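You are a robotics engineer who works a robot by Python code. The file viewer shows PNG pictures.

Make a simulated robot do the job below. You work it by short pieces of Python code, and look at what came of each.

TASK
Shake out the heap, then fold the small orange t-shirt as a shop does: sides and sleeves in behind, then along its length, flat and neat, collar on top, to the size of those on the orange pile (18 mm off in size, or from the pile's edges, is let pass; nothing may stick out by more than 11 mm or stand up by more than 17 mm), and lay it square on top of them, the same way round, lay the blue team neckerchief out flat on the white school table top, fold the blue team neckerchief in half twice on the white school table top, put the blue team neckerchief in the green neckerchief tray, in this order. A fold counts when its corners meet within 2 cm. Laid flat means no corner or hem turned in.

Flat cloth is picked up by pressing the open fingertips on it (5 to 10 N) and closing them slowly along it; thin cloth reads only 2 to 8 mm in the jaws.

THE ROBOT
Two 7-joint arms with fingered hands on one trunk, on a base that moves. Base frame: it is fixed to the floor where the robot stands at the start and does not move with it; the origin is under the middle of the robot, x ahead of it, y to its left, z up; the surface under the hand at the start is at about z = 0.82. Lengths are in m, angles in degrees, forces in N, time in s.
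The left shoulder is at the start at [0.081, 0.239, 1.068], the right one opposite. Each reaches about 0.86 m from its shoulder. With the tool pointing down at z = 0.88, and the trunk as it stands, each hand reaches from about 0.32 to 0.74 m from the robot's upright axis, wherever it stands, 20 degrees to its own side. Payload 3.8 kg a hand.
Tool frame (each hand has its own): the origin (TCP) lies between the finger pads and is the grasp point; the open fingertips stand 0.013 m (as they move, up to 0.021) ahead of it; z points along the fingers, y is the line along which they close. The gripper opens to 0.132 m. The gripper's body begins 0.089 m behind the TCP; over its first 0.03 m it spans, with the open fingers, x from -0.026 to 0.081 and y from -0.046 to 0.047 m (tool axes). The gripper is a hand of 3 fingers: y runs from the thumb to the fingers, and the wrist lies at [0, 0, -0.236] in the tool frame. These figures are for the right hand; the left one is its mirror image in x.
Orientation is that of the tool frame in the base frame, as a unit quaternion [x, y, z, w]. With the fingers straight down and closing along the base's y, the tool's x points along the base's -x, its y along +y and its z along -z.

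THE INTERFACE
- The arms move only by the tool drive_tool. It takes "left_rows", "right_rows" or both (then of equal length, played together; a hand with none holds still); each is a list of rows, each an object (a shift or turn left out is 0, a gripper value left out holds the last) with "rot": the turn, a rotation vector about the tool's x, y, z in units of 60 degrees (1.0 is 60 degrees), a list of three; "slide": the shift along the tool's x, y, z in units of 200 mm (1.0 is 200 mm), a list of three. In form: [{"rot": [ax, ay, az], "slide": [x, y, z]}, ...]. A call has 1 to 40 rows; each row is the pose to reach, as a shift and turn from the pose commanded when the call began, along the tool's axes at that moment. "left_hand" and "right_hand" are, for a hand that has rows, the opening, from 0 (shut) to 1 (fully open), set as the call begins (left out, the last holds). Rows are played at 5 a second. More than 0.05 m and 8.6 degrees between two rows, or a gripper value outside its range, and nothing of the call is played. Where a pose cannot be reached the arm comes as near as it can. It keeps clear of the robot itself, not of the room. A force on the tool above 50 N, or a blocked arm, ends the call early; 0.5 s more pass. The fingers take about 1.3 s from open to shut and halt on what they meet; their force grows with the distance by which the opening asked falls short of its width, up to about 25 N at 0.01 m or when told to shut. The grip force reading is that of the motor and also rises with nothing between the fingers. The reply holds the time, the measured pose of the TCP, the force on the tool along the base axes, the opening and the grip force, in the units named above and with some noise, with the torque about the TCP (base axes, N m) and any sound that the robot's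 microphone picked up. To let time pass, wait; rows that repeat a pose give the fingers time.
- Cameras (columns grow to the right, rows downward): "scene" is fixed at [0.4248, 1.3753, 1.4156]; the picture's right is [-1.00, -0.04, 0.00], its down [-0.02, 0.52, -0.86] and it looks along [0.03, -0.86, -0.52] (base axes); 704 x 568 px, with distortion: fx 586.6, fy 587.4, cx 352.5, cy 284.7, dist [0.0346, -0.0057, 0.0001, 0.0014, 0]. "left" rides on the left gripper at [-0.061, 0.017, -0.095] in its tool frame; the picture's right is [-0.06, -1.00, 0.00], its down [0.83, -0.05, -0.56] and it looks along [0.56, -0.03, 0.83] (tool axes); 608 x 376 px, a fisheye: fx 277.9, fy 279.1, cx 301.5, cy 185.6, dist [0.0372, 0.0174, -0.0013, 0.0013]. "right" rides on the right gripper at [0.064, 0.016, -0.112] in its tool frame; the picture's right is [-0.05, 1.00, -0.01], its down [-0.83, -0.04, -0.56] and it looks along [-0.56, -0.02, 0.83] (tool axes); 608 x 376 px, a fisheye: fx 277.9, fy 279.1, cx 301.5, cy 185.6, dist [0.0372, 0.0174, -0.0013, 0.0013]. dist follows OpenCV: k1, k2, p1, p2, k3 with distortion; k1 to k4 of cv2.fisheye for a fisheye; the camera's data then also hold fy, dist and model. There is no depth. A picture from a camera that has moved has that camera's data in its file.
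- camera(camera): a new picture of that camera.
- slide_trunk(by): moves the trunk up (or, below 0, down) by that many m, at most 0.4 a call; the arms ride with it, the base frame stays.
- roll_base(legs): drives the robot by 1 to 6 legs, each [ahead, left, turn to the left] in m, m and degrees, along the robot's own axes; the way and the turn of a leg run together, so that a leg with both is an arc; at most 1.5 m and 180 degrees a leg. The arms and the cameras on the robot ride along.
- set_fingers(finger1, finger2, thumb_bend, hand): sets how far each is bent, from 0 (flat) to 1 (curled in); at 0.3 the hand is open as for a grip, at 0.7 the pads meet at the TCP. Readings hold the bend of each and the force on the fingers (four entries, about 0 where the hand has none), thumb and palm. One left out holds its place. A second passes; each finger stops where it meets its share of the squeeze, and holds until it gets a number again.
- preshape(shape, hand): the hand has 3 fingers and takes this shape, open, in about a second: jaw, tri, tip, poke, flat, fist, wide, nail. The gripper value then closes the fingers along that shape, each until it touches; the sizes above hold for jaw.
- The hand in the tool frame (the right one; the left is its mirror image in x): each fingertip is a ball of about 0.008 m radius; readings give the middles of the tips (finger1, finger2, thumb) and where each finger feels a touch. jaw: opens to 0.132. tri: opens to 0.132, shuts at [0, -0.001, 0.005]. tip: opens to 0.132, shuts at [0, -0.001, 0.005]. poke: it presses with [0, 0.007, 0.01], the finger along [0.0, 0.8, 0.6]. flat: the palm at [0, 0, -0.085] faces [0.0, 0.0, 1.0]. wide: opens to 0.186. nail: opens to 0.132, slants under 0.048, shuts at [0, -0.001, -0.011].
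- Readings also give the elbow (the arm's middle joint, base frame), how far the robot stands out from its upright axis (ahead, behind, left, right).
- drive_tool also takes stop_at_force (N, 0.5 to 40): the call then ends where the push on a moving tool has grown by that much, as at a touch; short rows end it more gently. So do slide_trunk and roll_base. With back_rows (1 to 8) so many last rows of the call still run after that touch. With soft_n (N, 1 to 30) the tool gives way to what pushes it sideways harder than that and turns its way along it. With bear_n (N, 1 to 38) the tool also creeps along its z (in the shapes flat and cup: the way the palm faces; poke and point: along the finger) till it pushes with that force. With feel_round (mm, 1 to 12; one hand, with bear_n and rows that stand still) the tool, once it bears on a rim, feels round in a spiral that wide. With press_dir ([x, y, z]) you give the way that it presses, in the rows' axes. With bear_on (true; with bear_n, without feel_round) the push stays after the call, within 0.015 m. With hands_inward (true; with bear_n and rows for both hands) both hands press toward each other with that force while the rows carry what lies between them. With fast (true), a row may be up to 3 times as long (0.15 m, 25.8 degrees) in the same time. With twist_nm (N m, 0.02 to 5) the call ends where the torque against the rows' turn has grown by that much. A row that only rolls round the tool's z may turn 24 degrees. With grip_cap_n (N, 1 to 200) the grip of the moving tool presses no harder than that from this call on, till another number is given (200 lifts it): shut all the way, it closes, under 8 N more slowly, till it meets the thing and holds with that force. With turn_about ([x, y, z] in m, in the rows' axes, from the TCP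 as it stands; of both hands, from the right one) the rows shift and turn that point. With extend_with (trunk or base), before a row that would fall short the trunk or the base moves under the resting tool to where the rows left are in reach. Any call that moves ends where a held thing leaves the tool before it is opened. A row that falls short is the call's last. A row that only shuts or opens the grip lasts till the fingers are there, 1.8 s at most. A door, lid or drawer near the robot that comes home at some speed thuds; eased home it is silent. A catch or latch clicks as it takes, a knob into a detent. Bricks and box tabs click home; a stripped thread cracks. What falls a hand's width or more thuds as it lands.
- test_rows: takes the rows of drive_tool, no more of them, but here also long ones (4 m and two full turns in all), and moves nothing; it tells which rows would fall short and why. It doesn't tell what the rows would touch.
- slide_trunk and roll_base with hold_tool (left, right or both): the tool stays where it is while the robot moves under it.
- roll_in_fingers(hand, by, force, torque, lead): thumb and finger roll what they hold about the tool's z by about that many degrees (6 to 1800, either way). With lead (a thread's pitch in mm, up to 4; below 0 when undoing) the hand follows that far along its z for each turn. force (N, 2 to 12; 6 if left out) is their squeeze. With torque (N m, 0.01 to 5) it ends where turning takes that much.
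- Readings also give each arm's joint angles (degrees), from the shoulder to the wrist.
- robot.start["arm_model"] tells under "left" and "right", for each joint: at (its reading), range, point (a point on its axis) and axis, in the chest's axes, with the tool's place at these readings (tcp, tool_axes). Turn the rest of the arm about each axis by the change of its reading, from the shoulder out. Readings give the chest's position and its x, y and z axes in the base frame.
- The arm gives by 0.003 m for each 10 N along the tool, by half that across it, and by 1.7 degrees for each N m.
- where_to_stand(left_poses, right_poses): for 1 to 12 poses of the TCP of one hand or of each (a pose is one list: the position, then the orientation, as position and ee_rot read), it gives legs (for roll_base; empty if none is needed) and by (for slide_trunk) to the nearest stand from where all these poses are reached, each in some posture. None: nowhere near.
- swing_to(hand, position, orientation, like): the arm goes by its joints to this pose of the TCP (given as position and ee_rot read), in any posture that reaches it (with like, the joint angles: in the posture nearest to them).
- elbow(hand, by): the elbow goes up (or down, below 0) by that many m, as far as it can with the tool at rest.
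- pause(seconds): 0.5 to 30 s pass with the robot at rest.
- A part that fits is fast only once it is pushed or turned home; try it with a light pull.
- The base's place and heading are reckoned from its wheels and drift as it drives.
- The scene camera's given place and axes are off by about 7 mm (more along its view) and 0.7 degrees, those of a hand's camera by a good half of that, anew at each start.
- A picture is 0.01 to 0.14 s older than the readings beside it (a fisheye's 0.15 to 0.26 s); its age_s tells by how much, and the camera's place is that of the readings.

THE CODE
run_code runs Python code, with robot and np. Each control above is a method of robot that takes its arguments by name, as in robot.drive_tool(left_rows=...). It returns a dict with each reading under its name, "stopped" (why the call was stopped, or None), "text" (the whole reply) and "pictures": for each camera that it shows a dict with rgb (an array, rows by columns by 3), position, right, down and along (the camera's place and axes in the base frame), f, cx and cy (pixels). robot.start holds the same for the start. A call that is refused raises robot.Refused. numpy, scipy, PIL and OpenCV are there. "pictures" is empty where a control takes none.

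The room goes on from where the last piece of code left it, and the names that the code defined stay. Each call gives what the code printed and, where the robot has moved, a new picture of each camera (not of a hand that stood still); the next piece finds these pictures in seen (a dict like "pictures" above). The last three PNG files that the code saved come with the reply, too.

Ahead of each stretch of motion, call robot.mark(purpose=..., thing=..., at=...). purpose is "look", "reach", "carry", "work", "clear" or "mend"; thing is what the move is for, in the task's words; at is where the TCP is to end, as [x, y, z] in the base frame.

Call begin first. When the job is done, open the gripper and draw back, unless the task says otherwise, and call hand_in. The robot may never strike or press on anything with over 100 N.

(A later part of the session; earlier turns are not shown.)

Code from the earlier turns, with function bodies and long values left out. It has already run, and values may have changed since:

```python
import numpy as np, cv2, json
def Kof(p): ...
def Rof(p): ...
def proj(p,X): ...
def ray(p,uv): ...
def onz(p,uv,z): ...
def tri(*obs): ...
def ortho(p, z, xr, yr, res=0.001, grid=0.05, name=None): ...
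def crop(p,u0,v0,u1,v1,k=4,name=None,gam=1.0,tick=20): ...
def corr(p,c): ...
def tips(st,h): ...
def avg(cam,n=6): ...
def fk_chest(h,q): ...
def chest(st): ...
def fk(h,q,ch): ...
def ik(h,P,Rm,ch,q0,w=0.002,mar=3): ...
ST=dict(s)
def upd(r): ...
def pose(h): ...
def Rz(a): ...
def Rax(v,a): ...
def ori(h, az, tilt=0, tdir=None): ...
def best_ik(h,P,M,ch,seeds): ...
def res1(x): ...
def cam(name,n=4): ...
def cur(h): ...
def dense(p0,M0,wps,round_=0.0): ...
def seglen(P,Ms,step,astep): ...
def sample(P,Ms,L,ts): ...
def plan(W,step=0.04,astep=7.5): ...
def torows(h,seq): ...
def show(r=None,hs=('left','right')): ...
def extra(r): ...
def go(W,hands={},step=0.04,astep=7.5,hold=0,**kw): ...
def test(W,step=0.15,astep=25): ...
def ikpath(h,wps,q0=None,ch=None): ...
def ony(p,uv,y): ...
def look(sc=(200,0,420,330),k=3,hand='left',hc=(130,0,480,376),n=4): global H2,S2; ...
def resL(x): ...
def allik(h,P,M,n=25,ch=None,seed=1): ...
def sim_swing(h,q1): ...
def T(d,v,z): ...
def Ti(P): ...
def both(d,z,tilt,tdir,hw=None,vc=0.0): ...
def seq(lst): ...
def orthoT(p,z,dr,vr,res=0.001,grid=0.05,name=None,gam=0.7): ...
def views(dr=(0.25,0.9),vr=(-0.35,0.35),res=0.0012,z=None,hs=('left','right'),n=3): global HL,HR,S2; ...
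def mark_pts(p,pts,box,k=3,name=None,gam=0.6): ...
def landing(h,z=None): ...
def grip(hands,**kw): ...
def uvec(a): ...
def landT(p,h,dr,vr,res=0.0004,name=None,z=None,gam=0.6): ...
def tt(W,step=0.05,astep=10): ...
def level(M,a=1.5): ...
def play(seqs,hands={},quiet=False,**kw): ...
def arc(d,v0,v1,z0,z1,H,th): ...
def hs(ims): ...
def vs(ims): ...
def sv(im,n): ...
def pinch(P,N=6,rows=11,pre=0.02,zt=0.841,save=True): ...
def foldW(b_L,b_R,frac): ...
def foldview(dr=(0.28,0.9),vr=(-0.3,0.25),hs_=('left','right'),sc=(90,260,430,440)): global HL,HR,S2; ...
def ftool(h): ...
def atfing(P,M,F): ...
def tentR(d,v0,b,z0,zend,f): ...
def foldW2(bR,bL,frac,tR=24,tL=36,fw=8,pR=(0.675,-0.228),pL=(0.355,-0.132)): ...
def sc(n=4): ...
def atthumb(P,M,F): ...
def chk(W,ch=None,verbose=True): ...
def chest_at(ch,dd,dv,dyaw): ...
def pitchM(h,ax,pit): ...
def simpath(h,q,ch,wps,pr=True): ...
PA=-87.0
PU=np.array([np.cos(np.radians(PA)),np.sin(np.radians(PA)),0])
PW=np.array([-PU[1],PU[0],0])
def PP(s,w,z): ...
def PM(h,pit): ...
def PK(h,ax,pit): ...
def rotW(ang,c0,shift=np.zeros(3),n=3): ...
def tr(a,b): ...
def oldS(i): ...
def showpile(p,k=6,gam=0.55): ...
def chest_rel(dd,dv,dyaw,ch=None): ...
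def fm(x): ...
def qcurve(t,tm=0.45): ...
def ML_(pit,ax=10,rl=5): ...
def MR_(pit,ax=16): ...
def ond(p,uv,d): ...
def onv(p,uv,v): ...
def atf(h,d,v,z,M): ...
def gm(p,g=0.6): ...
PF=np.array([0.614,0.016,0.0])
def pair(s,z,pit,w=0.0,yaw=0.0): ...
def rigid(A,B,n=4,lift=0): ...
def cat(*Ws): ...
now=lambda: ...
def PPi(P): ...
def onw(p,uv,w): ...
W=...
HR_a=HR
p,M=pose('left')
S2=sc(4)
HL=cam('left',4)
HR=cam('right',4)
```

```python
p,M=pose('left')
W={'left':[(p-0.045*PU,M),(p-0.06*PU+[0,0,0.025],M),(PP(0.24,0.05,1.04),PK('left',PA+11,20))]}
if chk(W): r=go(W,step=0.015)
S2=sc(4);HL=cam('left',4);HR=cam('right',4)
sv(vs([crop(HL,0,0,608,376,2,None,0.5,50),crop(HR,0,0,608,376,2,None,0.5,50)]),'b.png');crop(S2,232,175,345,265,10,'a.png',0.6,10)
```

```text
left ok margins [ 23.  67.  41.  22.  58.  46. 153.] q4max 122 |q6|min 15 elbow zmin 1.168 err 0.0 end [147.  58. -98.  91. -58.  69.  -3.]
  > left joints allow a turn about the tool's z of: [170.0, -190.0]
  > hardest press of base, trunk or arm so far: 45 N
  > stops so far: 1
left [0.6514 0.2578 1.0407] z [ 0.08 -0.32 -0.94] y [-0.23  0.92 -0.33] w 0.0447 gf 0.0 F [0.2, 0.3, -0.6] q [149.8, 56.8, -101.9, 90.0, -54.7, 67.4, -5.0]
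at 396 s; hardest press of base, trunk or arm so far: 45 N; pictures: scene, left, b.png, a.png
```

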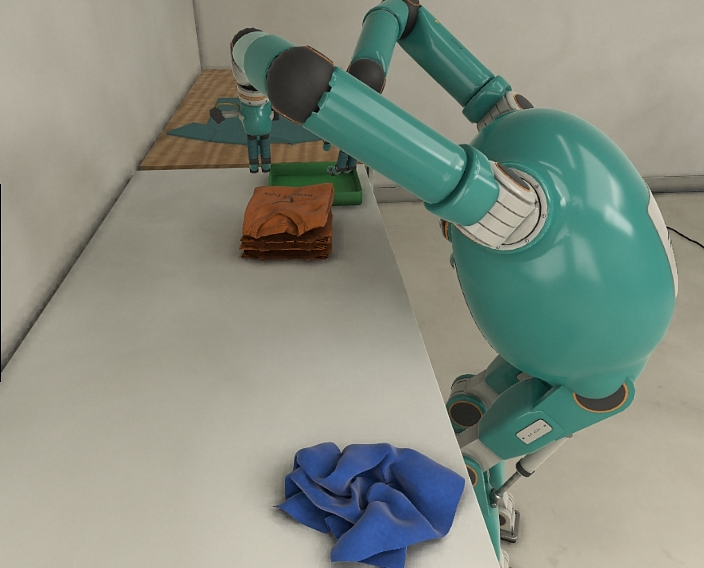

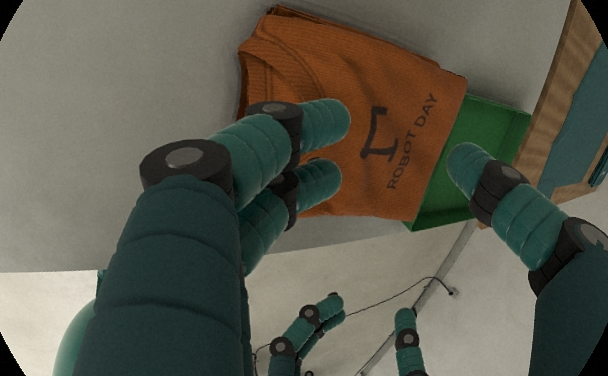

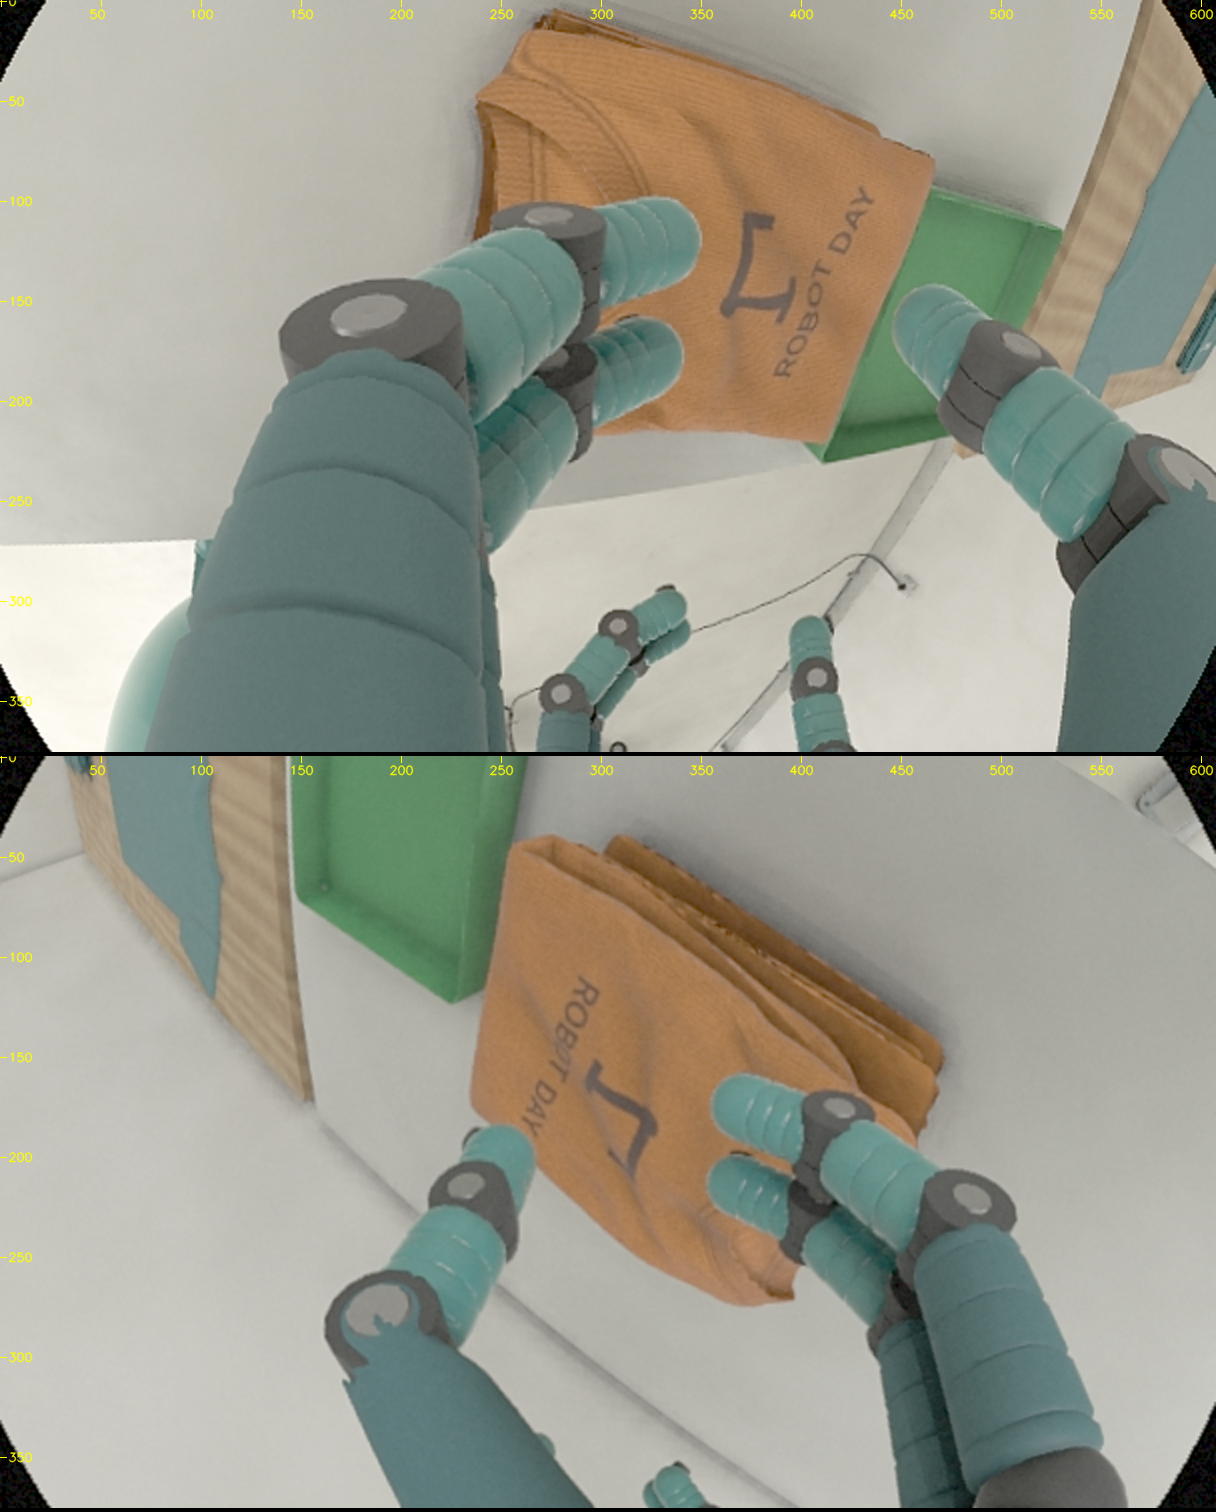

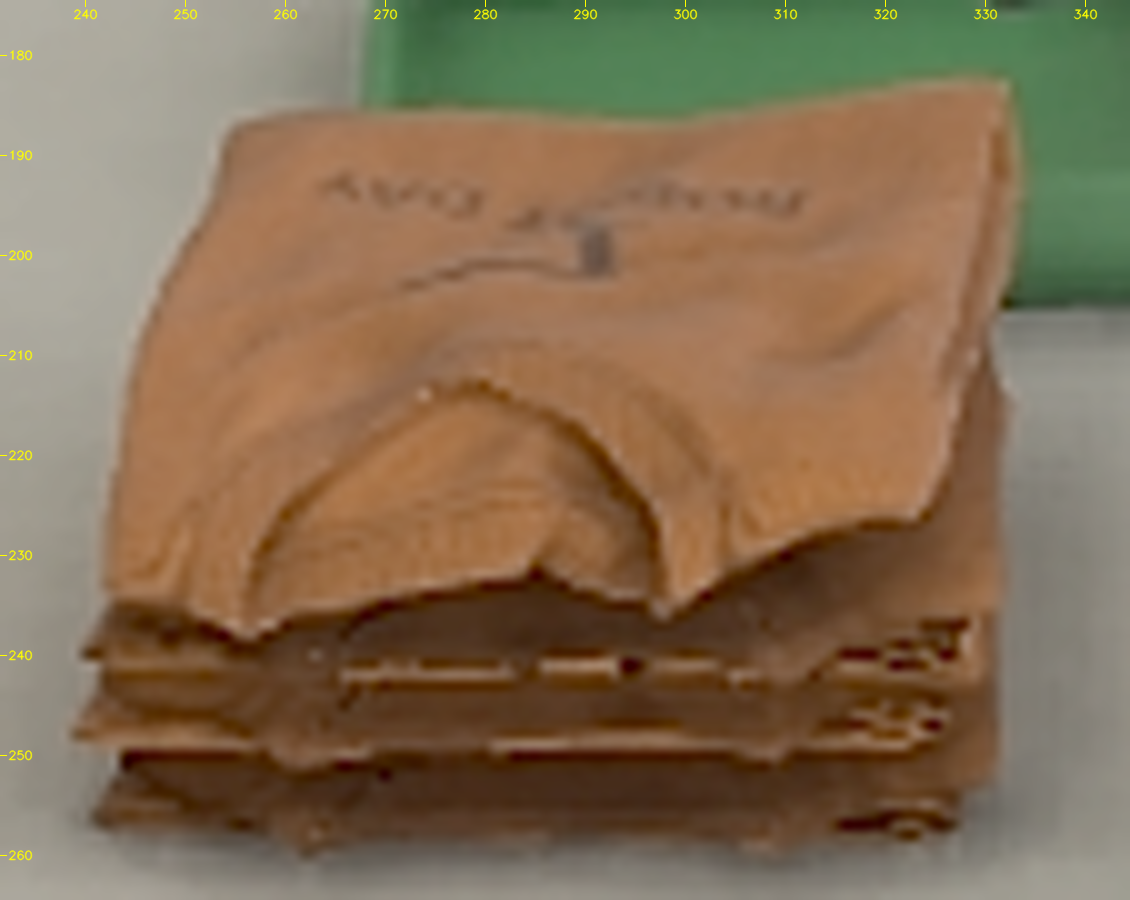

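```python
HL=cam('left',8);HR=cam('right',8);S2=sc(6)
crop(HL,225,0,480,230,5,'a.png',0.5,10);crop(HR,225,25,480,285,5,'b.png',0.5,10)
```

```text
at 396 s; hardest press of base, trunk or arm so far: 45 N; pictures: a.png, b.png
```

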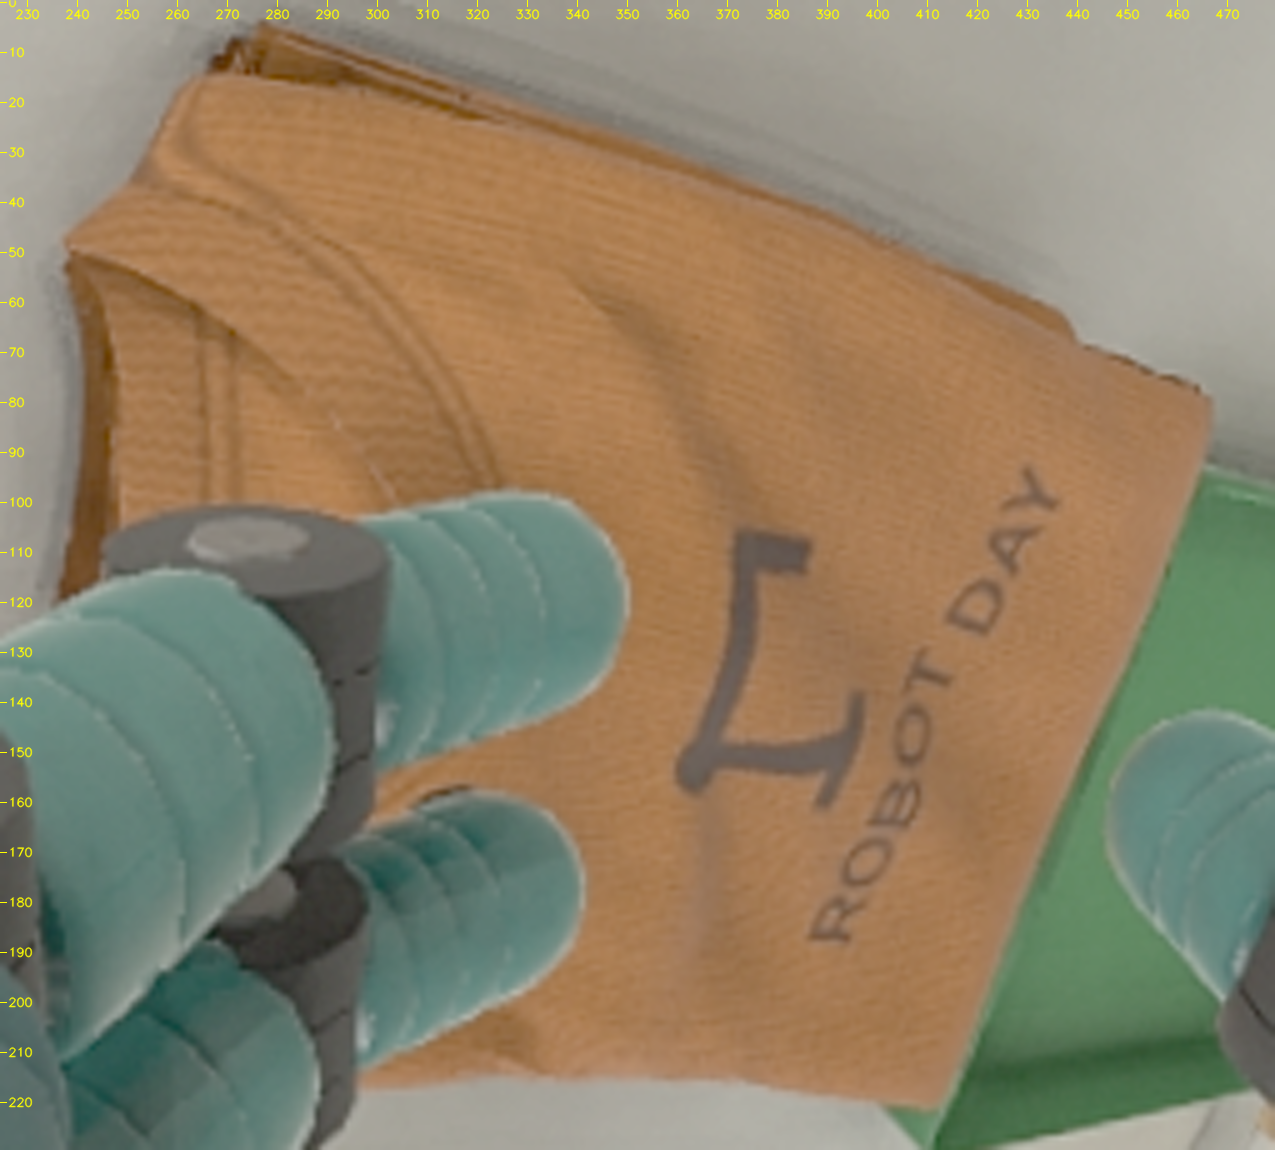

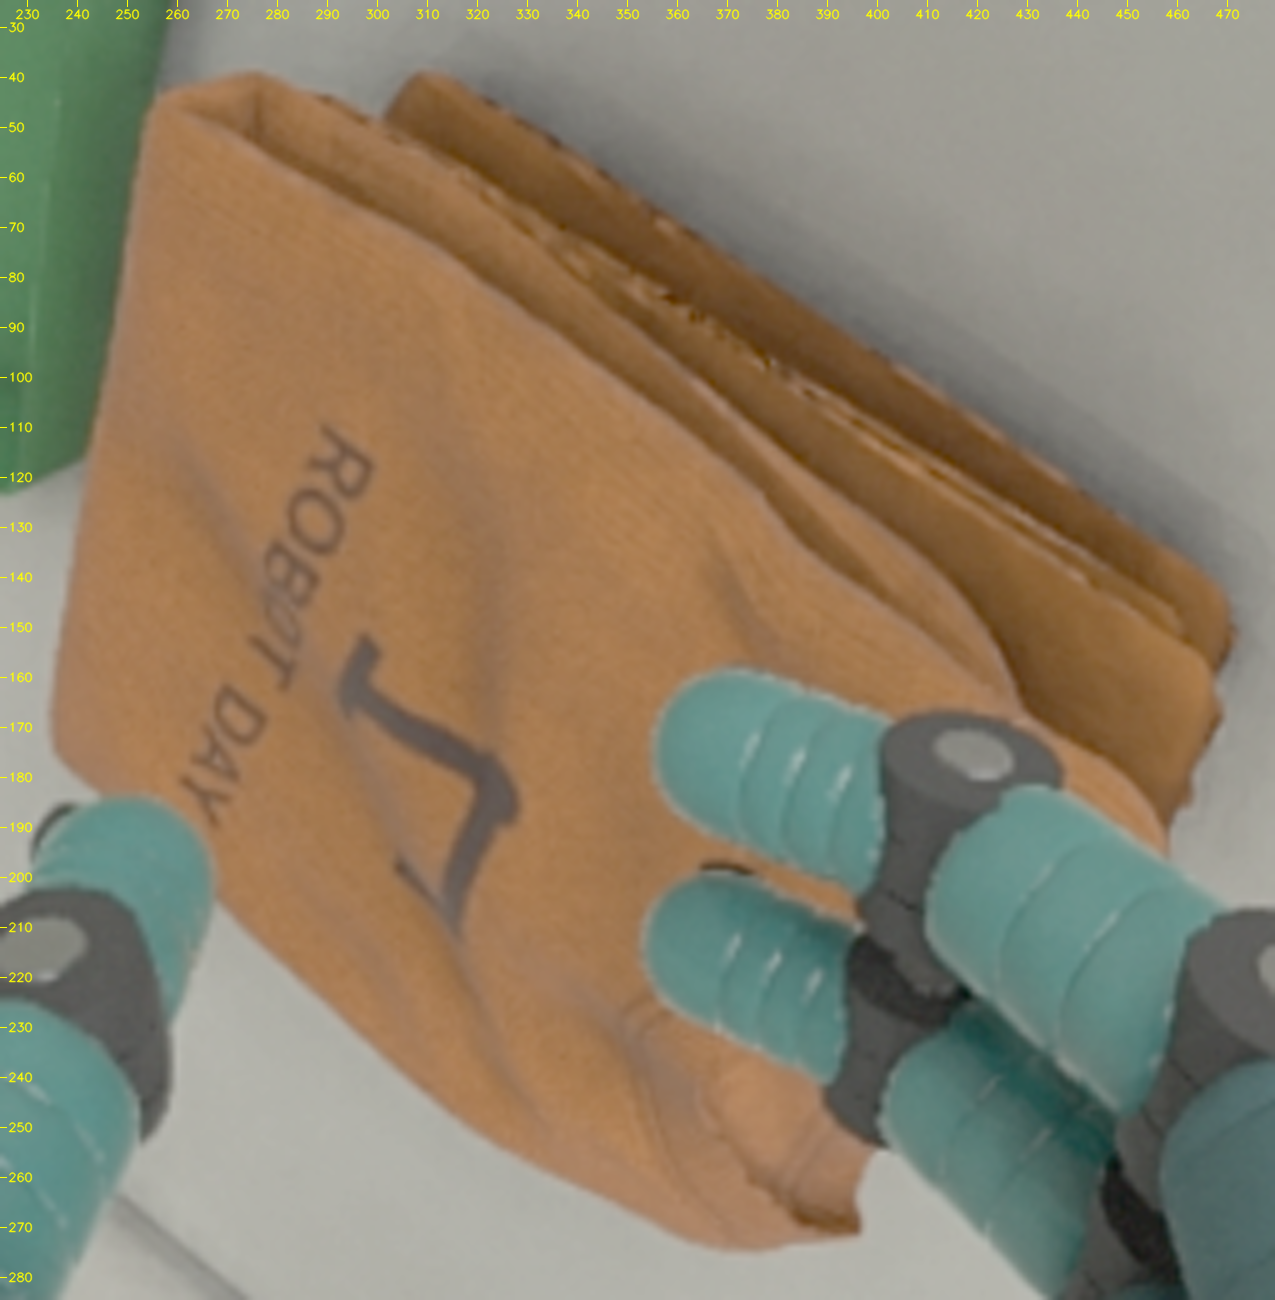

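```python
for n,obs in [('Y',[(HL,(433,98)),(HR,(264,184))]),('D',[(HL,(419,122)),(HR,(272,167))]),('R',[(HL,(390.5,184)),(HR,(293,116))]),('knob',[(HL,(363,154)),(HR,(323,185))]),('logo corner',[(HL,(372,106)),(HR,(315,211))]),('foot',[(HL,(389,161)),(HR,(298,152))]),
  ('near fold top',[(HL,(413,220)),(HR,(255,45))]),('far fold',[(HL,(467,79)),(HR,(236,175))]),('L neck',[(HL,(238,48)),(HR,(396,271))]),('L shoulder',[(HL,(263,15)),(HR,(370,274))])]:
    X,e=tri(*obs);print(n,PPi(X),e,np.round(proj(S2,X),1))
print('near fold bottom',[onw(HR,(276,39),w) for w in (-0.088,-0.092)],'pile top corner',[onw(HR,(289,43),w) for w in (-0.088,-0.092)],'pile low corner',PPi(onz(HR,(306,41),0.832)))
print('pile far fold corner (low)',PPi(onz(HL,(438,65),0.835)),'far hem corner low',PPi(onz(HL,(277,4),0.828)),'neck low',PPi(onz(HL,(237,54),0.835)))
def orthoP(p,z,sr=(-0.03,0.28),wr=(-0.12,0.13),res=0.0005,grid=0.02,gam=0.55):
    q=dict(p);B=np.array([-PU,-PW,[0,0,1.]]).T*np.array([1,1,1])  # x=s, y=-w
    q['position']=B.T@(p['position']-PF);q['right'],q['down'],q['along']=Rof(p)@B
    q['rgb']=(255*(p['rgb']/255.)**gam).astype(np.uint8)
    return ortho(q,z,sr,(-wr[1],-wr[0]),res,grid,None)
print(np.linalg.det(np.array([-PU,-PW,[0,0,1.]])))
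sv(hs([orthoP(HL,0.903),orthoP(HR,0.903),orthoP(dict(S2,position=S2['position']+[0,0.008,0]),0.903)]),'a.png')
```

```text
Y [0.0678 0.0637 0.9125] [0.0008, 0.0008] [[264.  194.5]]
D [0.0693 0.0346 0.9081] [0.0013, 0.0013] [[276.5 196.4]]
R [ 0.0737 -0.0426  0.9085] [0.0015, 0.0015] [[309.2 196.6]]
knob [ 0.1353 -0.0035  0.9191] [0.0014, 0.0014] [[290.5 202.5]]
logo corner [0.1399 0.0417 0.9136] [0.0008, 0.0008] [[270.4 205.8]]
foot [ 0.0942 -0.0119  0.9123] [0.0011, 0.0011] [[295.5 198.5]]
near fold top [ 0.0148 -0.0922  0.9175] [0.0011, 0.0011] [[330.5 184. ]]
far fold [0.018  0.096  0.9063] [0.001, 0.001] [[253.1 189.5]]
L neck [0.2597 0.0656 0.8878] [0.0002, 0.0002] [[254.1 239.5]]
L shoulder [0.243  0.0954 0.8915] [0.0034, 0.0034] [[240.8 234.6]]
near fold bottom [array([ 0.0032, -0.088 ,  0.8735]), array([ 0.0099, -0.092 ,  0.8827])] pile top corner [array([ 0.0158, -0.088 ,  0.866 ]), array([ 0.0221, -0.092 ,  0.8756])] pile low corner [ 0.0154 -0.0866  0.832 ]
pile far fold corner (low) [-0.0029  0.1008  0.835 ] far hem corner low [0.2221 0.1104 0.828 ] neck low [0.2526 0.055  0.835 ]
0.9999999999999999
at 396 s; hardest press of base, trunk or arm so far: 45 N; pictures: a.png
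```

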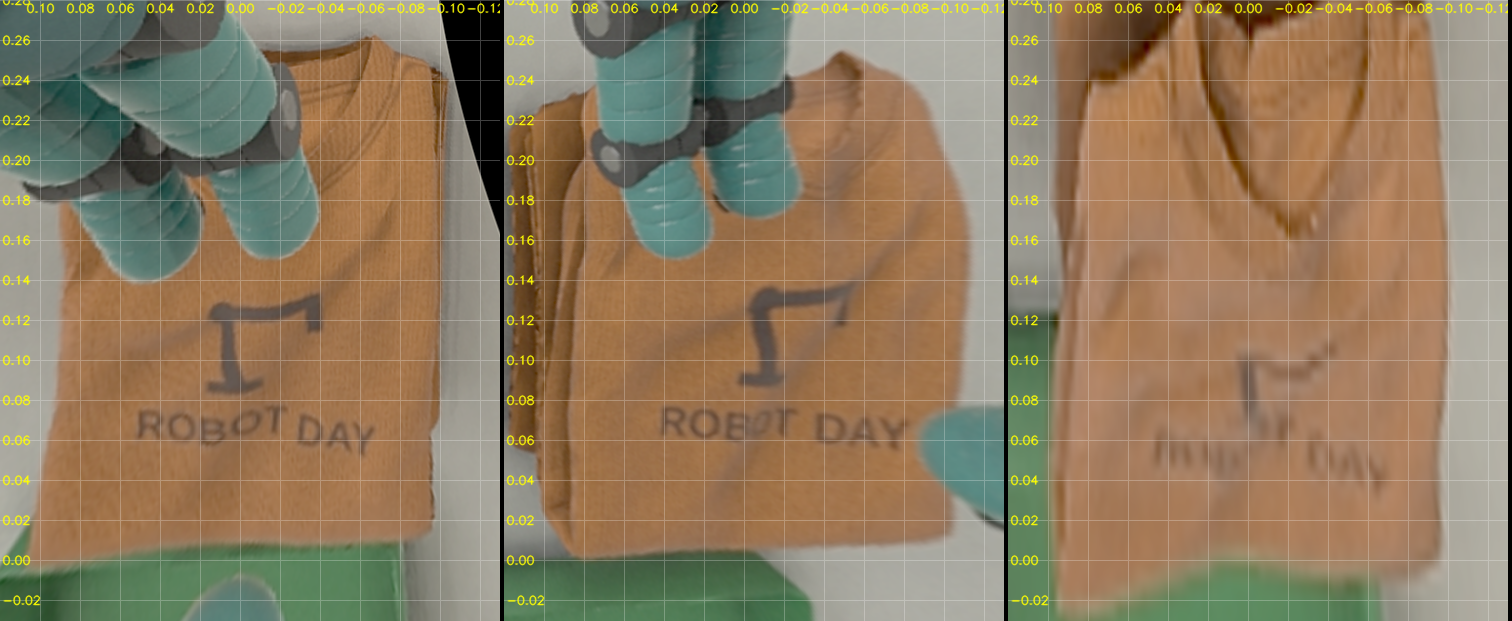

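```python
from scipy import ndimage as ndi
def sweep(ps,sr=(-0.01,0.27),wr=(-0.11,0.11),zs=np.arange(0.875,0.94,0.001),res=0.0007,win=9,hp=5,lp=0.8):
    s=np.arange(sr[1],sr[0],-res);w=np.arange(wr[0],wr[1],res);Sg,Wg=np.meshgrid(s,w,indexing='ij')
    XY=PF[:2]-Sg[...,None]*PU[:2]+Wg[...,None]*PW[:2];sc_=[];refs=[]
    gs=[];ms=[]
    for p in ps:
        a=p['rgb'].astype(np.float32);gs.append(np.log(a.sum(2)+10));ms.append(((a[...,0]>a[...,1]*1.05)).astype(np.float32))
    for z in zs:
        P3=np.c_[XY.reshape(-1,2),np.full(Sg.size,z)];I=[];ok=1
        for p,g,m in zip(ps,gs,ms):
            uv=np.array(proj(p,P3),np.float32).reshape(*Sg.shape,2);a=cv2.remap(g,uv[...,0],uv[...,1],cv2.INTER_CUBIC);mm=cv2.remap(m,uv[...,0],uv[...,1],cv2.INTER_LINEAR)>0.99
            mf=mm.astype(np.float32);a=(ndi.gaussian_filter(a*mf,lp)/(ndi.gaussian_filter(mf,lp)+1e-3)-ndi.gaussian_filter(a*mf,hp)/(ndi.gaussian_filter(mf,hp)+1e-3))*mf;I.append(np.clip(a,-0.06,0.06));ok=ok*mf
        f=lambda x:ndi.gaussian_filter(x*ok,win)
        sc_.append(np.where(ok>0,f(I[0]*I[1])/np.sqrt(f(I[0]**2)*f(I[1]**2)+1e-12),-1))
    sc_=np.array(sc_);return s,w,zs[sc_.argmax(0)],sc_.max(0)
def showh(s,w,Z,C,th=0.35,z0=0.885,z1=0.93,k=2):
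    im=cv2.applyColorMap(np.clip((Z-z0)/(z1-z0)*255,0,255).astype(np.uint8),cv2.COLORMAP_TURBO)[...,::-1].copy();im[C<th]=60
    im=cv2.resize(im,None,fx=k,fy=k,interpolation=cv2.INTER_NEAREST)
    for i in range(14,len(s),28):
        cv2.putText(im,'%.2f'%s[i],(0,i*k+12),0,0.35,(255,255,0),1)
        for j in range(14,len(w),28):
            if C[i,j]>th: cv2.putText(im,'%d'%round(Z[i,j]*1000),(j*k-12,i*k+4),0,0.42,(0,0,0),1,cv2.LINE_AA)
    for j in range(14,len(w),28): cv2.putText(im,'%.2f'%w[j],(j*k-14,10),0,0.35,(255,255,0),1)
    return im
o1=sweep([HL,HR],hp=5,lp=1.2,win=10);o2=sweep([HL,HR],hp=16,lp=2.5,win=12)
sv(hs([showh(*o1),showh(*o2,th=0.6)]),'a.png')
```

```text
at 396 s; hardest press of base, trunk or arm so far: 45 N; pictures: a.png
```

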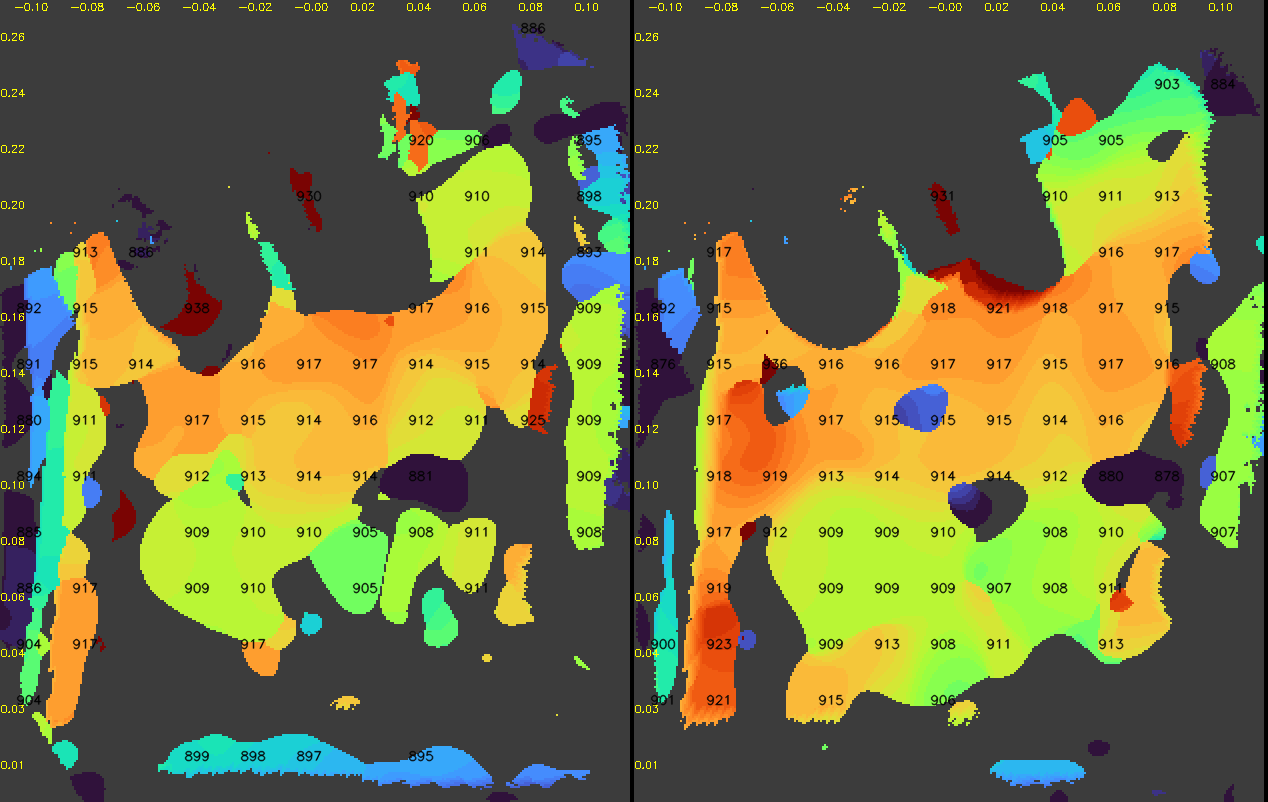

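```python
for ax in (3,-5,-12):
    M=PK('right',ax,0);print(ax)
    W={'right':[(PP(0.19,-0.02,1.0),PK('right',ax-20,8)),(PP(0.195,0.011,0.95),M),(PP(0.195,0.011,0.912),M)],'left':[(T(0.55,0.0,1.06),PK('left',-40,5))]}
    chk(W)
```

```text
3
right ok margins [18. 68. 54. 28. 56. 17. 45.] q4max 116 |q6|min 86 elbow zmin 1.163 err 0.0 end [ 128.   45.  -86.   88.  106.  -86. -126.]
left ok margins [  4.  50.  35.  32. 102.  19. 154.] q4max 112 |q6|min 69 elbow zmin 1.225 err 0.0 end [ 166.   97. -112.  112.  -62.   96.   18.]
-5
right ok margins [18. 68. 54. 29. 55. 18. 53.] q4max 115 |q6|min 85 elbow zmin 1.165 err 0.0 end [ 129.   45.  -86.   88.  106.  -85. -118.]
left ok margins [  4.  50.  35.  32. 102.  19. 154.] q4max 112 |q6|min 69 elbow zmin 1.225 err 0.0 end [ 166.   97. -112.  112.  -62.   96.   18.]
-12
right ok margins [18. 68. 54. 30. 55. 18. 60.] q4max 114 |q6|min 85 elbow zmin 1.166 err 0.0 end [ 129.   45.  -87.   88.  106.  -85. -111.]
left ok margins [  4.  50.  35.  32. 102.  19. 154.] q4max 112 |q6|min 69 elbow zmin 1.225 err 0.0 end [ 166.   97. -112.  112.  -62.   96.   18.]
at 396 s; hardest press of base, trunk or arm so far: 45 N; pictures: scene
```

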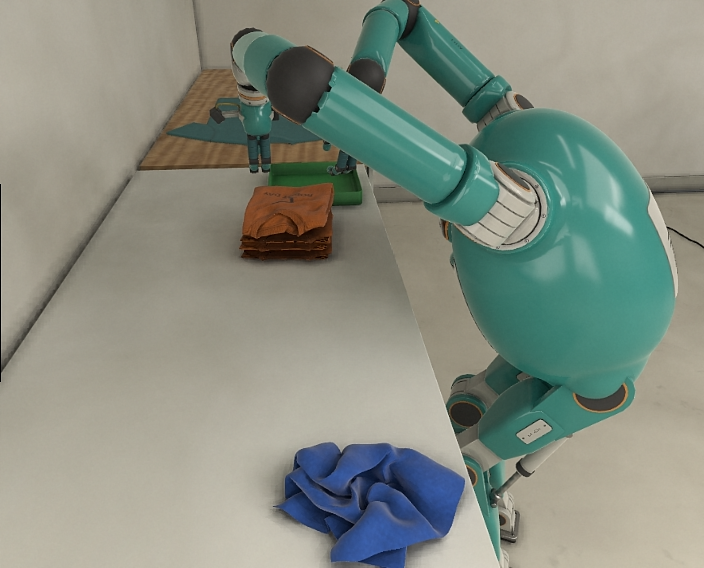

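```python
M=PK('right',3,0)
W={'right':[(PP(0.19,-0.02,1.0),PK('right',-17,8)),(PP(0.193,0.011,0.95),M)],'left':[(T(0.63,-0.10,1.06),PK('left',-55,10)),(T(0.64,0.0,1.06),PK('left',-40,5))]}
robot.mark(purpose='reach',thing='small orange t-shirt',at=[float(x) for x in PP(0.193,0.011,0.912)])
if chk(W): r=go(W,{'right':0.104,'left':0.04},step=0.03)
HR=cam('right',4);S2=sc(2)
im=orthoP(HR,0.913,res=0.0004)
for t in tips(ST,'right'):
    s_,w_,_=PPi(t);cv2.circle(im,(int((w_+0.12)/0.0004),int((0.28-s_)/0.0004)),20,(255,0,255),1)
sv(im,'a.png');crop(HR,0,0,608,376,2,'b.png',0.5,50);print([PPi(t) for t in tips(ST,'right')])
```

```text
right ok margins [18. 68. 54. 28. 56. 18. 44.] q4max 116 |q6|min 88 elbow zmin 1.181 err 0.0 end [ 131.   45.  -84.   86.  108.  -89. -128.]
left ok margins [ 11.  59.  33.  50. 101.  22. 168.] q4max 94 |q6|min 70 elbow zmin 1.240 err 0.0 end [ 159.   88. -114.   92.  -63.   93.    4.]
  > left joints allow a turn about the tool's z of: [180.0, -170.0]
  > right joints allow a turn about the tool's z of: [330.0, -40.0]
  > hardest press of base, trunk or arm so far: 45 N
  > stops so far: 1
right [0.6149 0.2088 0.9501] z [-0.01 -0.   -1.  ] y [-1.   -0.06  0.01] w 0.1023 gf 0.1 F [1.4, 3.6, 0.6] q [130.9, 44.8, -83.7, 85.6, 108.1, -90.0, -127.9]
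left [0.6874 0.5717 1.0592] z [ 0.07 -0.06 -1.  ] y [-0.77  0.64 -0.09] w 0.0395 gf 0.0 F [0.1, -0.3, 0.0] q [150.6, 89.3, -103.4, 92.6, -65.5, 95.8, 5.9]
[array([ 0.1793, -0.0493,  0.9445]), array([ 0.2044, -0.0485,  0.946 ]), array([0.1923, 0.0718, 0.9454])]
at 399 s; hardest press of base, trunk or arm so far: 45 N; pictures: scene, right, left, a.png, b.png
```

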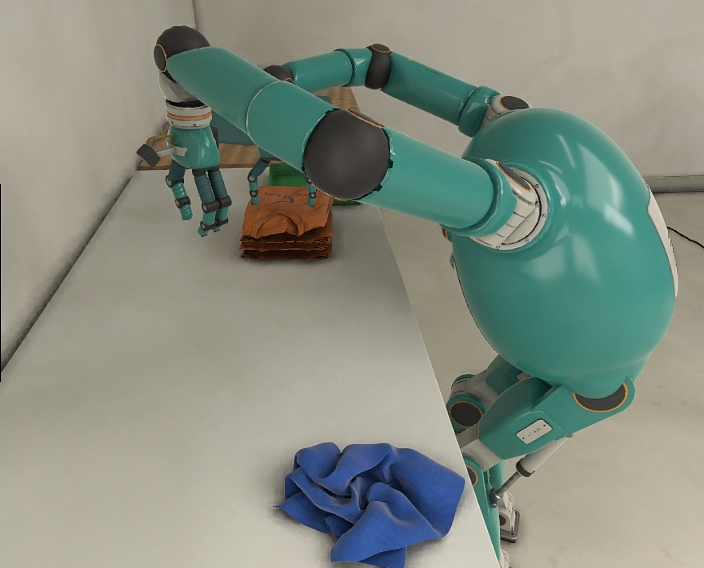

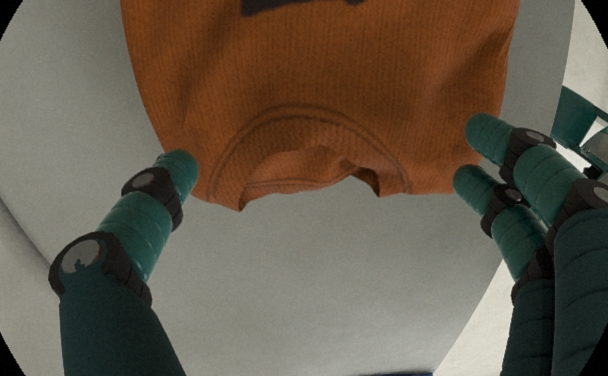

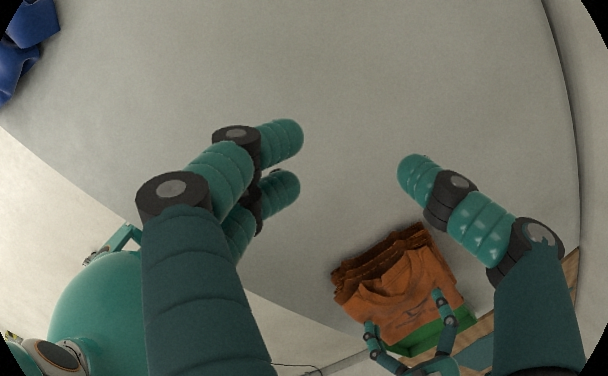

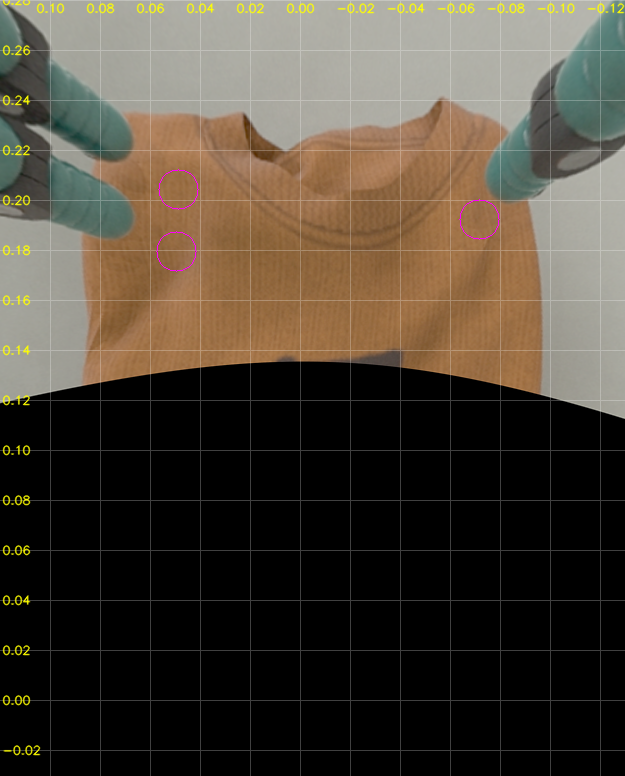

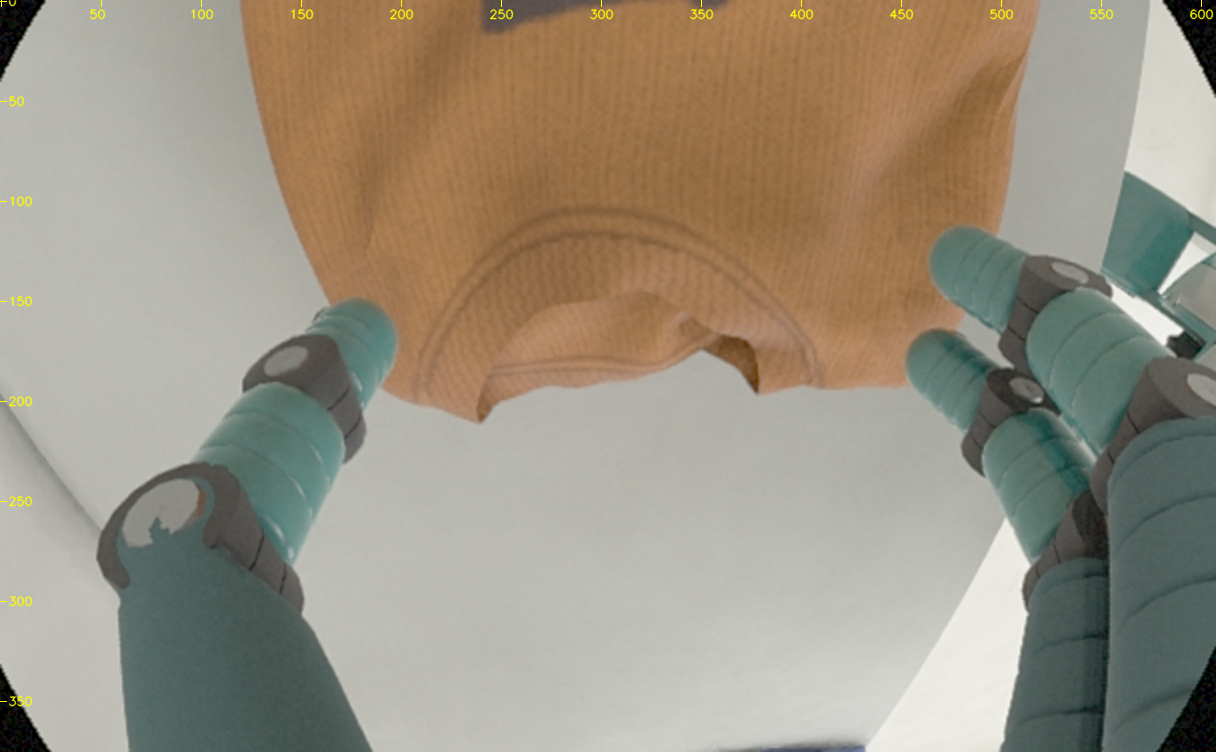

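```python
print(ST['right_bend'])
robot.mark(purpose='work',thing='small orange t-shirt',at=[float(x) for x in PP(0.2,0.011,0.911)])
r=go({'right':[(PP(0.2,0.011,0.928),M),(PP(0.2,0.011,0.910),M)]},step=0.008)
Ha=cam('right',2);F0=ftool('right')
r=upd(robot.set_fingers(finger1=0.315,finger2=0.315,hand='right'));Hb=cam('right',2)
print(F0.round(3),ftool('right').round(3),ST['right_ft_force'],ST['right_finger forces'])
sv(vs([crop(Ha,0,0,608,300,2,None,0.5,50),crop(Hb,0,0,608,300,2,None,0.5,50)]),'b.png')
```

```text
[0.39, 0.39, 0.4]
  > right joints allow a turn about the tool's z of: [330.0, -40.0]
  > hardest press of base, trunk or arm so far: 45 N
  > stops so far: 1
right [0.6147 0.2167 0.9103] z [ 0.   -0.01 -1.  ] y [-1.   -0.05 -0.  ] w 0.1023 gf 0.0 F [1.8, 4.1, 2.1] q [128.2, 43.6, -86.0, 87.8, 105.3, -85.3, -125.7]
[[ 0.012  0.06   0.005]
 [-0.012  0.059  0.004]
 [ 0.    -0.061  0.004]] [[ 0.012  0.072  0.006]
 [-0.012  0.073  0.005]
 [ 0.    -0.061  0.004]] [2.5, 3.6, 1.4] [0.1, 0.0, 0.0, 0.0, 0.1, 0.0]
at 402 s; hardest press of base, trunk or arm so far: 45 N; pictures: scene, right, b.png
```

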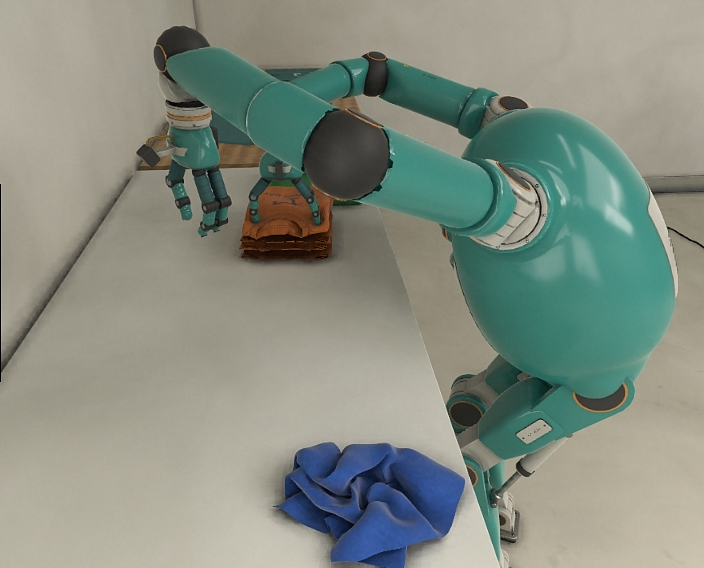

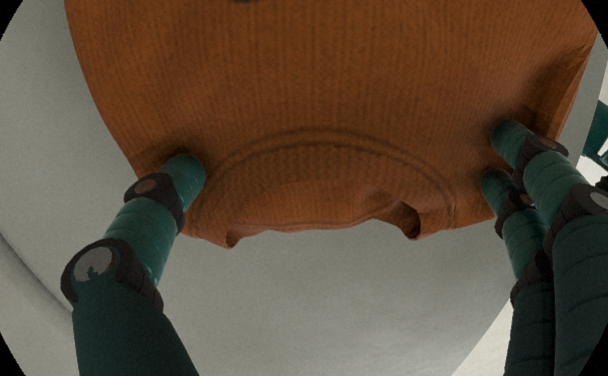

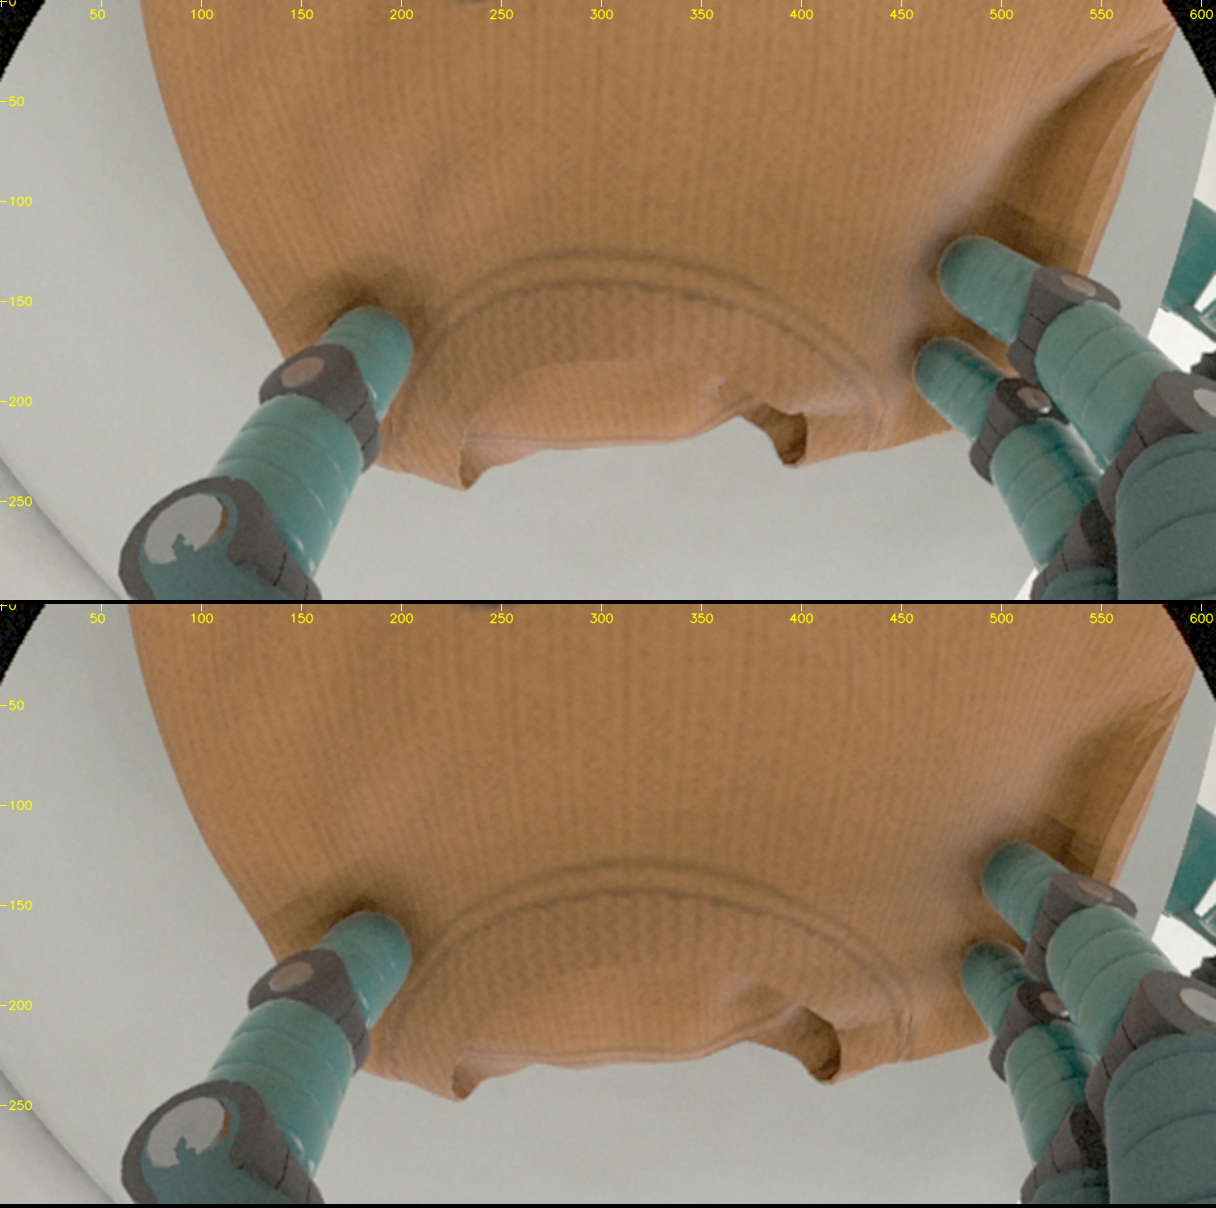

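```python
robot.mark(purpose='clear',thing='small orange t-shirt',at=[float(x) for x in PP(0.16,0.0,1.08)])
W={'right':[(PP(0.2,0.011,0.95),M),(PP(0.15,0.0,1.08),ori('right',93,14,-87))]}
if chk(W):
    r=go(W,step=0.02)
    if r['stopped']: r=go({'right':W['right'][1:]},step=0.03)
HR=cam('right',6);S2=sc(4);HL=cam('left',6)
sv(orthoP(HR,0.905,res=0.0004),'a.png');crop(S2,232,175,345,265,10,'b.png',0.6,10);crop(HL,320,210,480,340,6,'c.png',0.5,10)
```

```text
right ok margins [25. 67. 62. 58. 54.  6. 38.] q4max 86 |q6|min 89 elbow zmin 1.180 err 0.0 end [ 145.   44.  -85.   76.  110. -109. -134.]
  > right joints allow a turn about the tool's z of: [330.0, -40.0]
  > hardest press of base, trunk or arm so far: 45 N
  > stops so far: 1
  > stopped in row 3 (right hand): the held thing left the tool; the commanded pose is now the measured one
STOPPED: stopped in row 3 (right hand): the held thing left the tool; the commanded pose is now the measured one
right [0.6151 0.2163 0.9405] z [ 0.    0.01 -1.  ] y [-1.   -0.06 -0.  ] w 0.1182 gf 0.1 F [2.1, 3.4, 0.7] q [129.6, 44.2, -83.1, 86.6, 106.8, -88.8, -126.5]
  > right joints allow a turn about the tool's z of: [320.0, -40.0]
  > hardest press of base, trunk or arm so far: 45 N
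  > stops so far: 1
right [0.6057 0.1658 1.0796] z [ 0.01 -0.24 -0.97] y [-1.   -0.05  0.  ] w 0.1182 gf 0.1 F [1.6, 4.0, 1.1] q [146.7, 43.6, -88.3, 76.0, 111.6, -107.3, -134.4]
at 404 s; hardest press of base, trunk or arm so far: 45 N; pictures: scene, right, a.png, b.png, c.png
```

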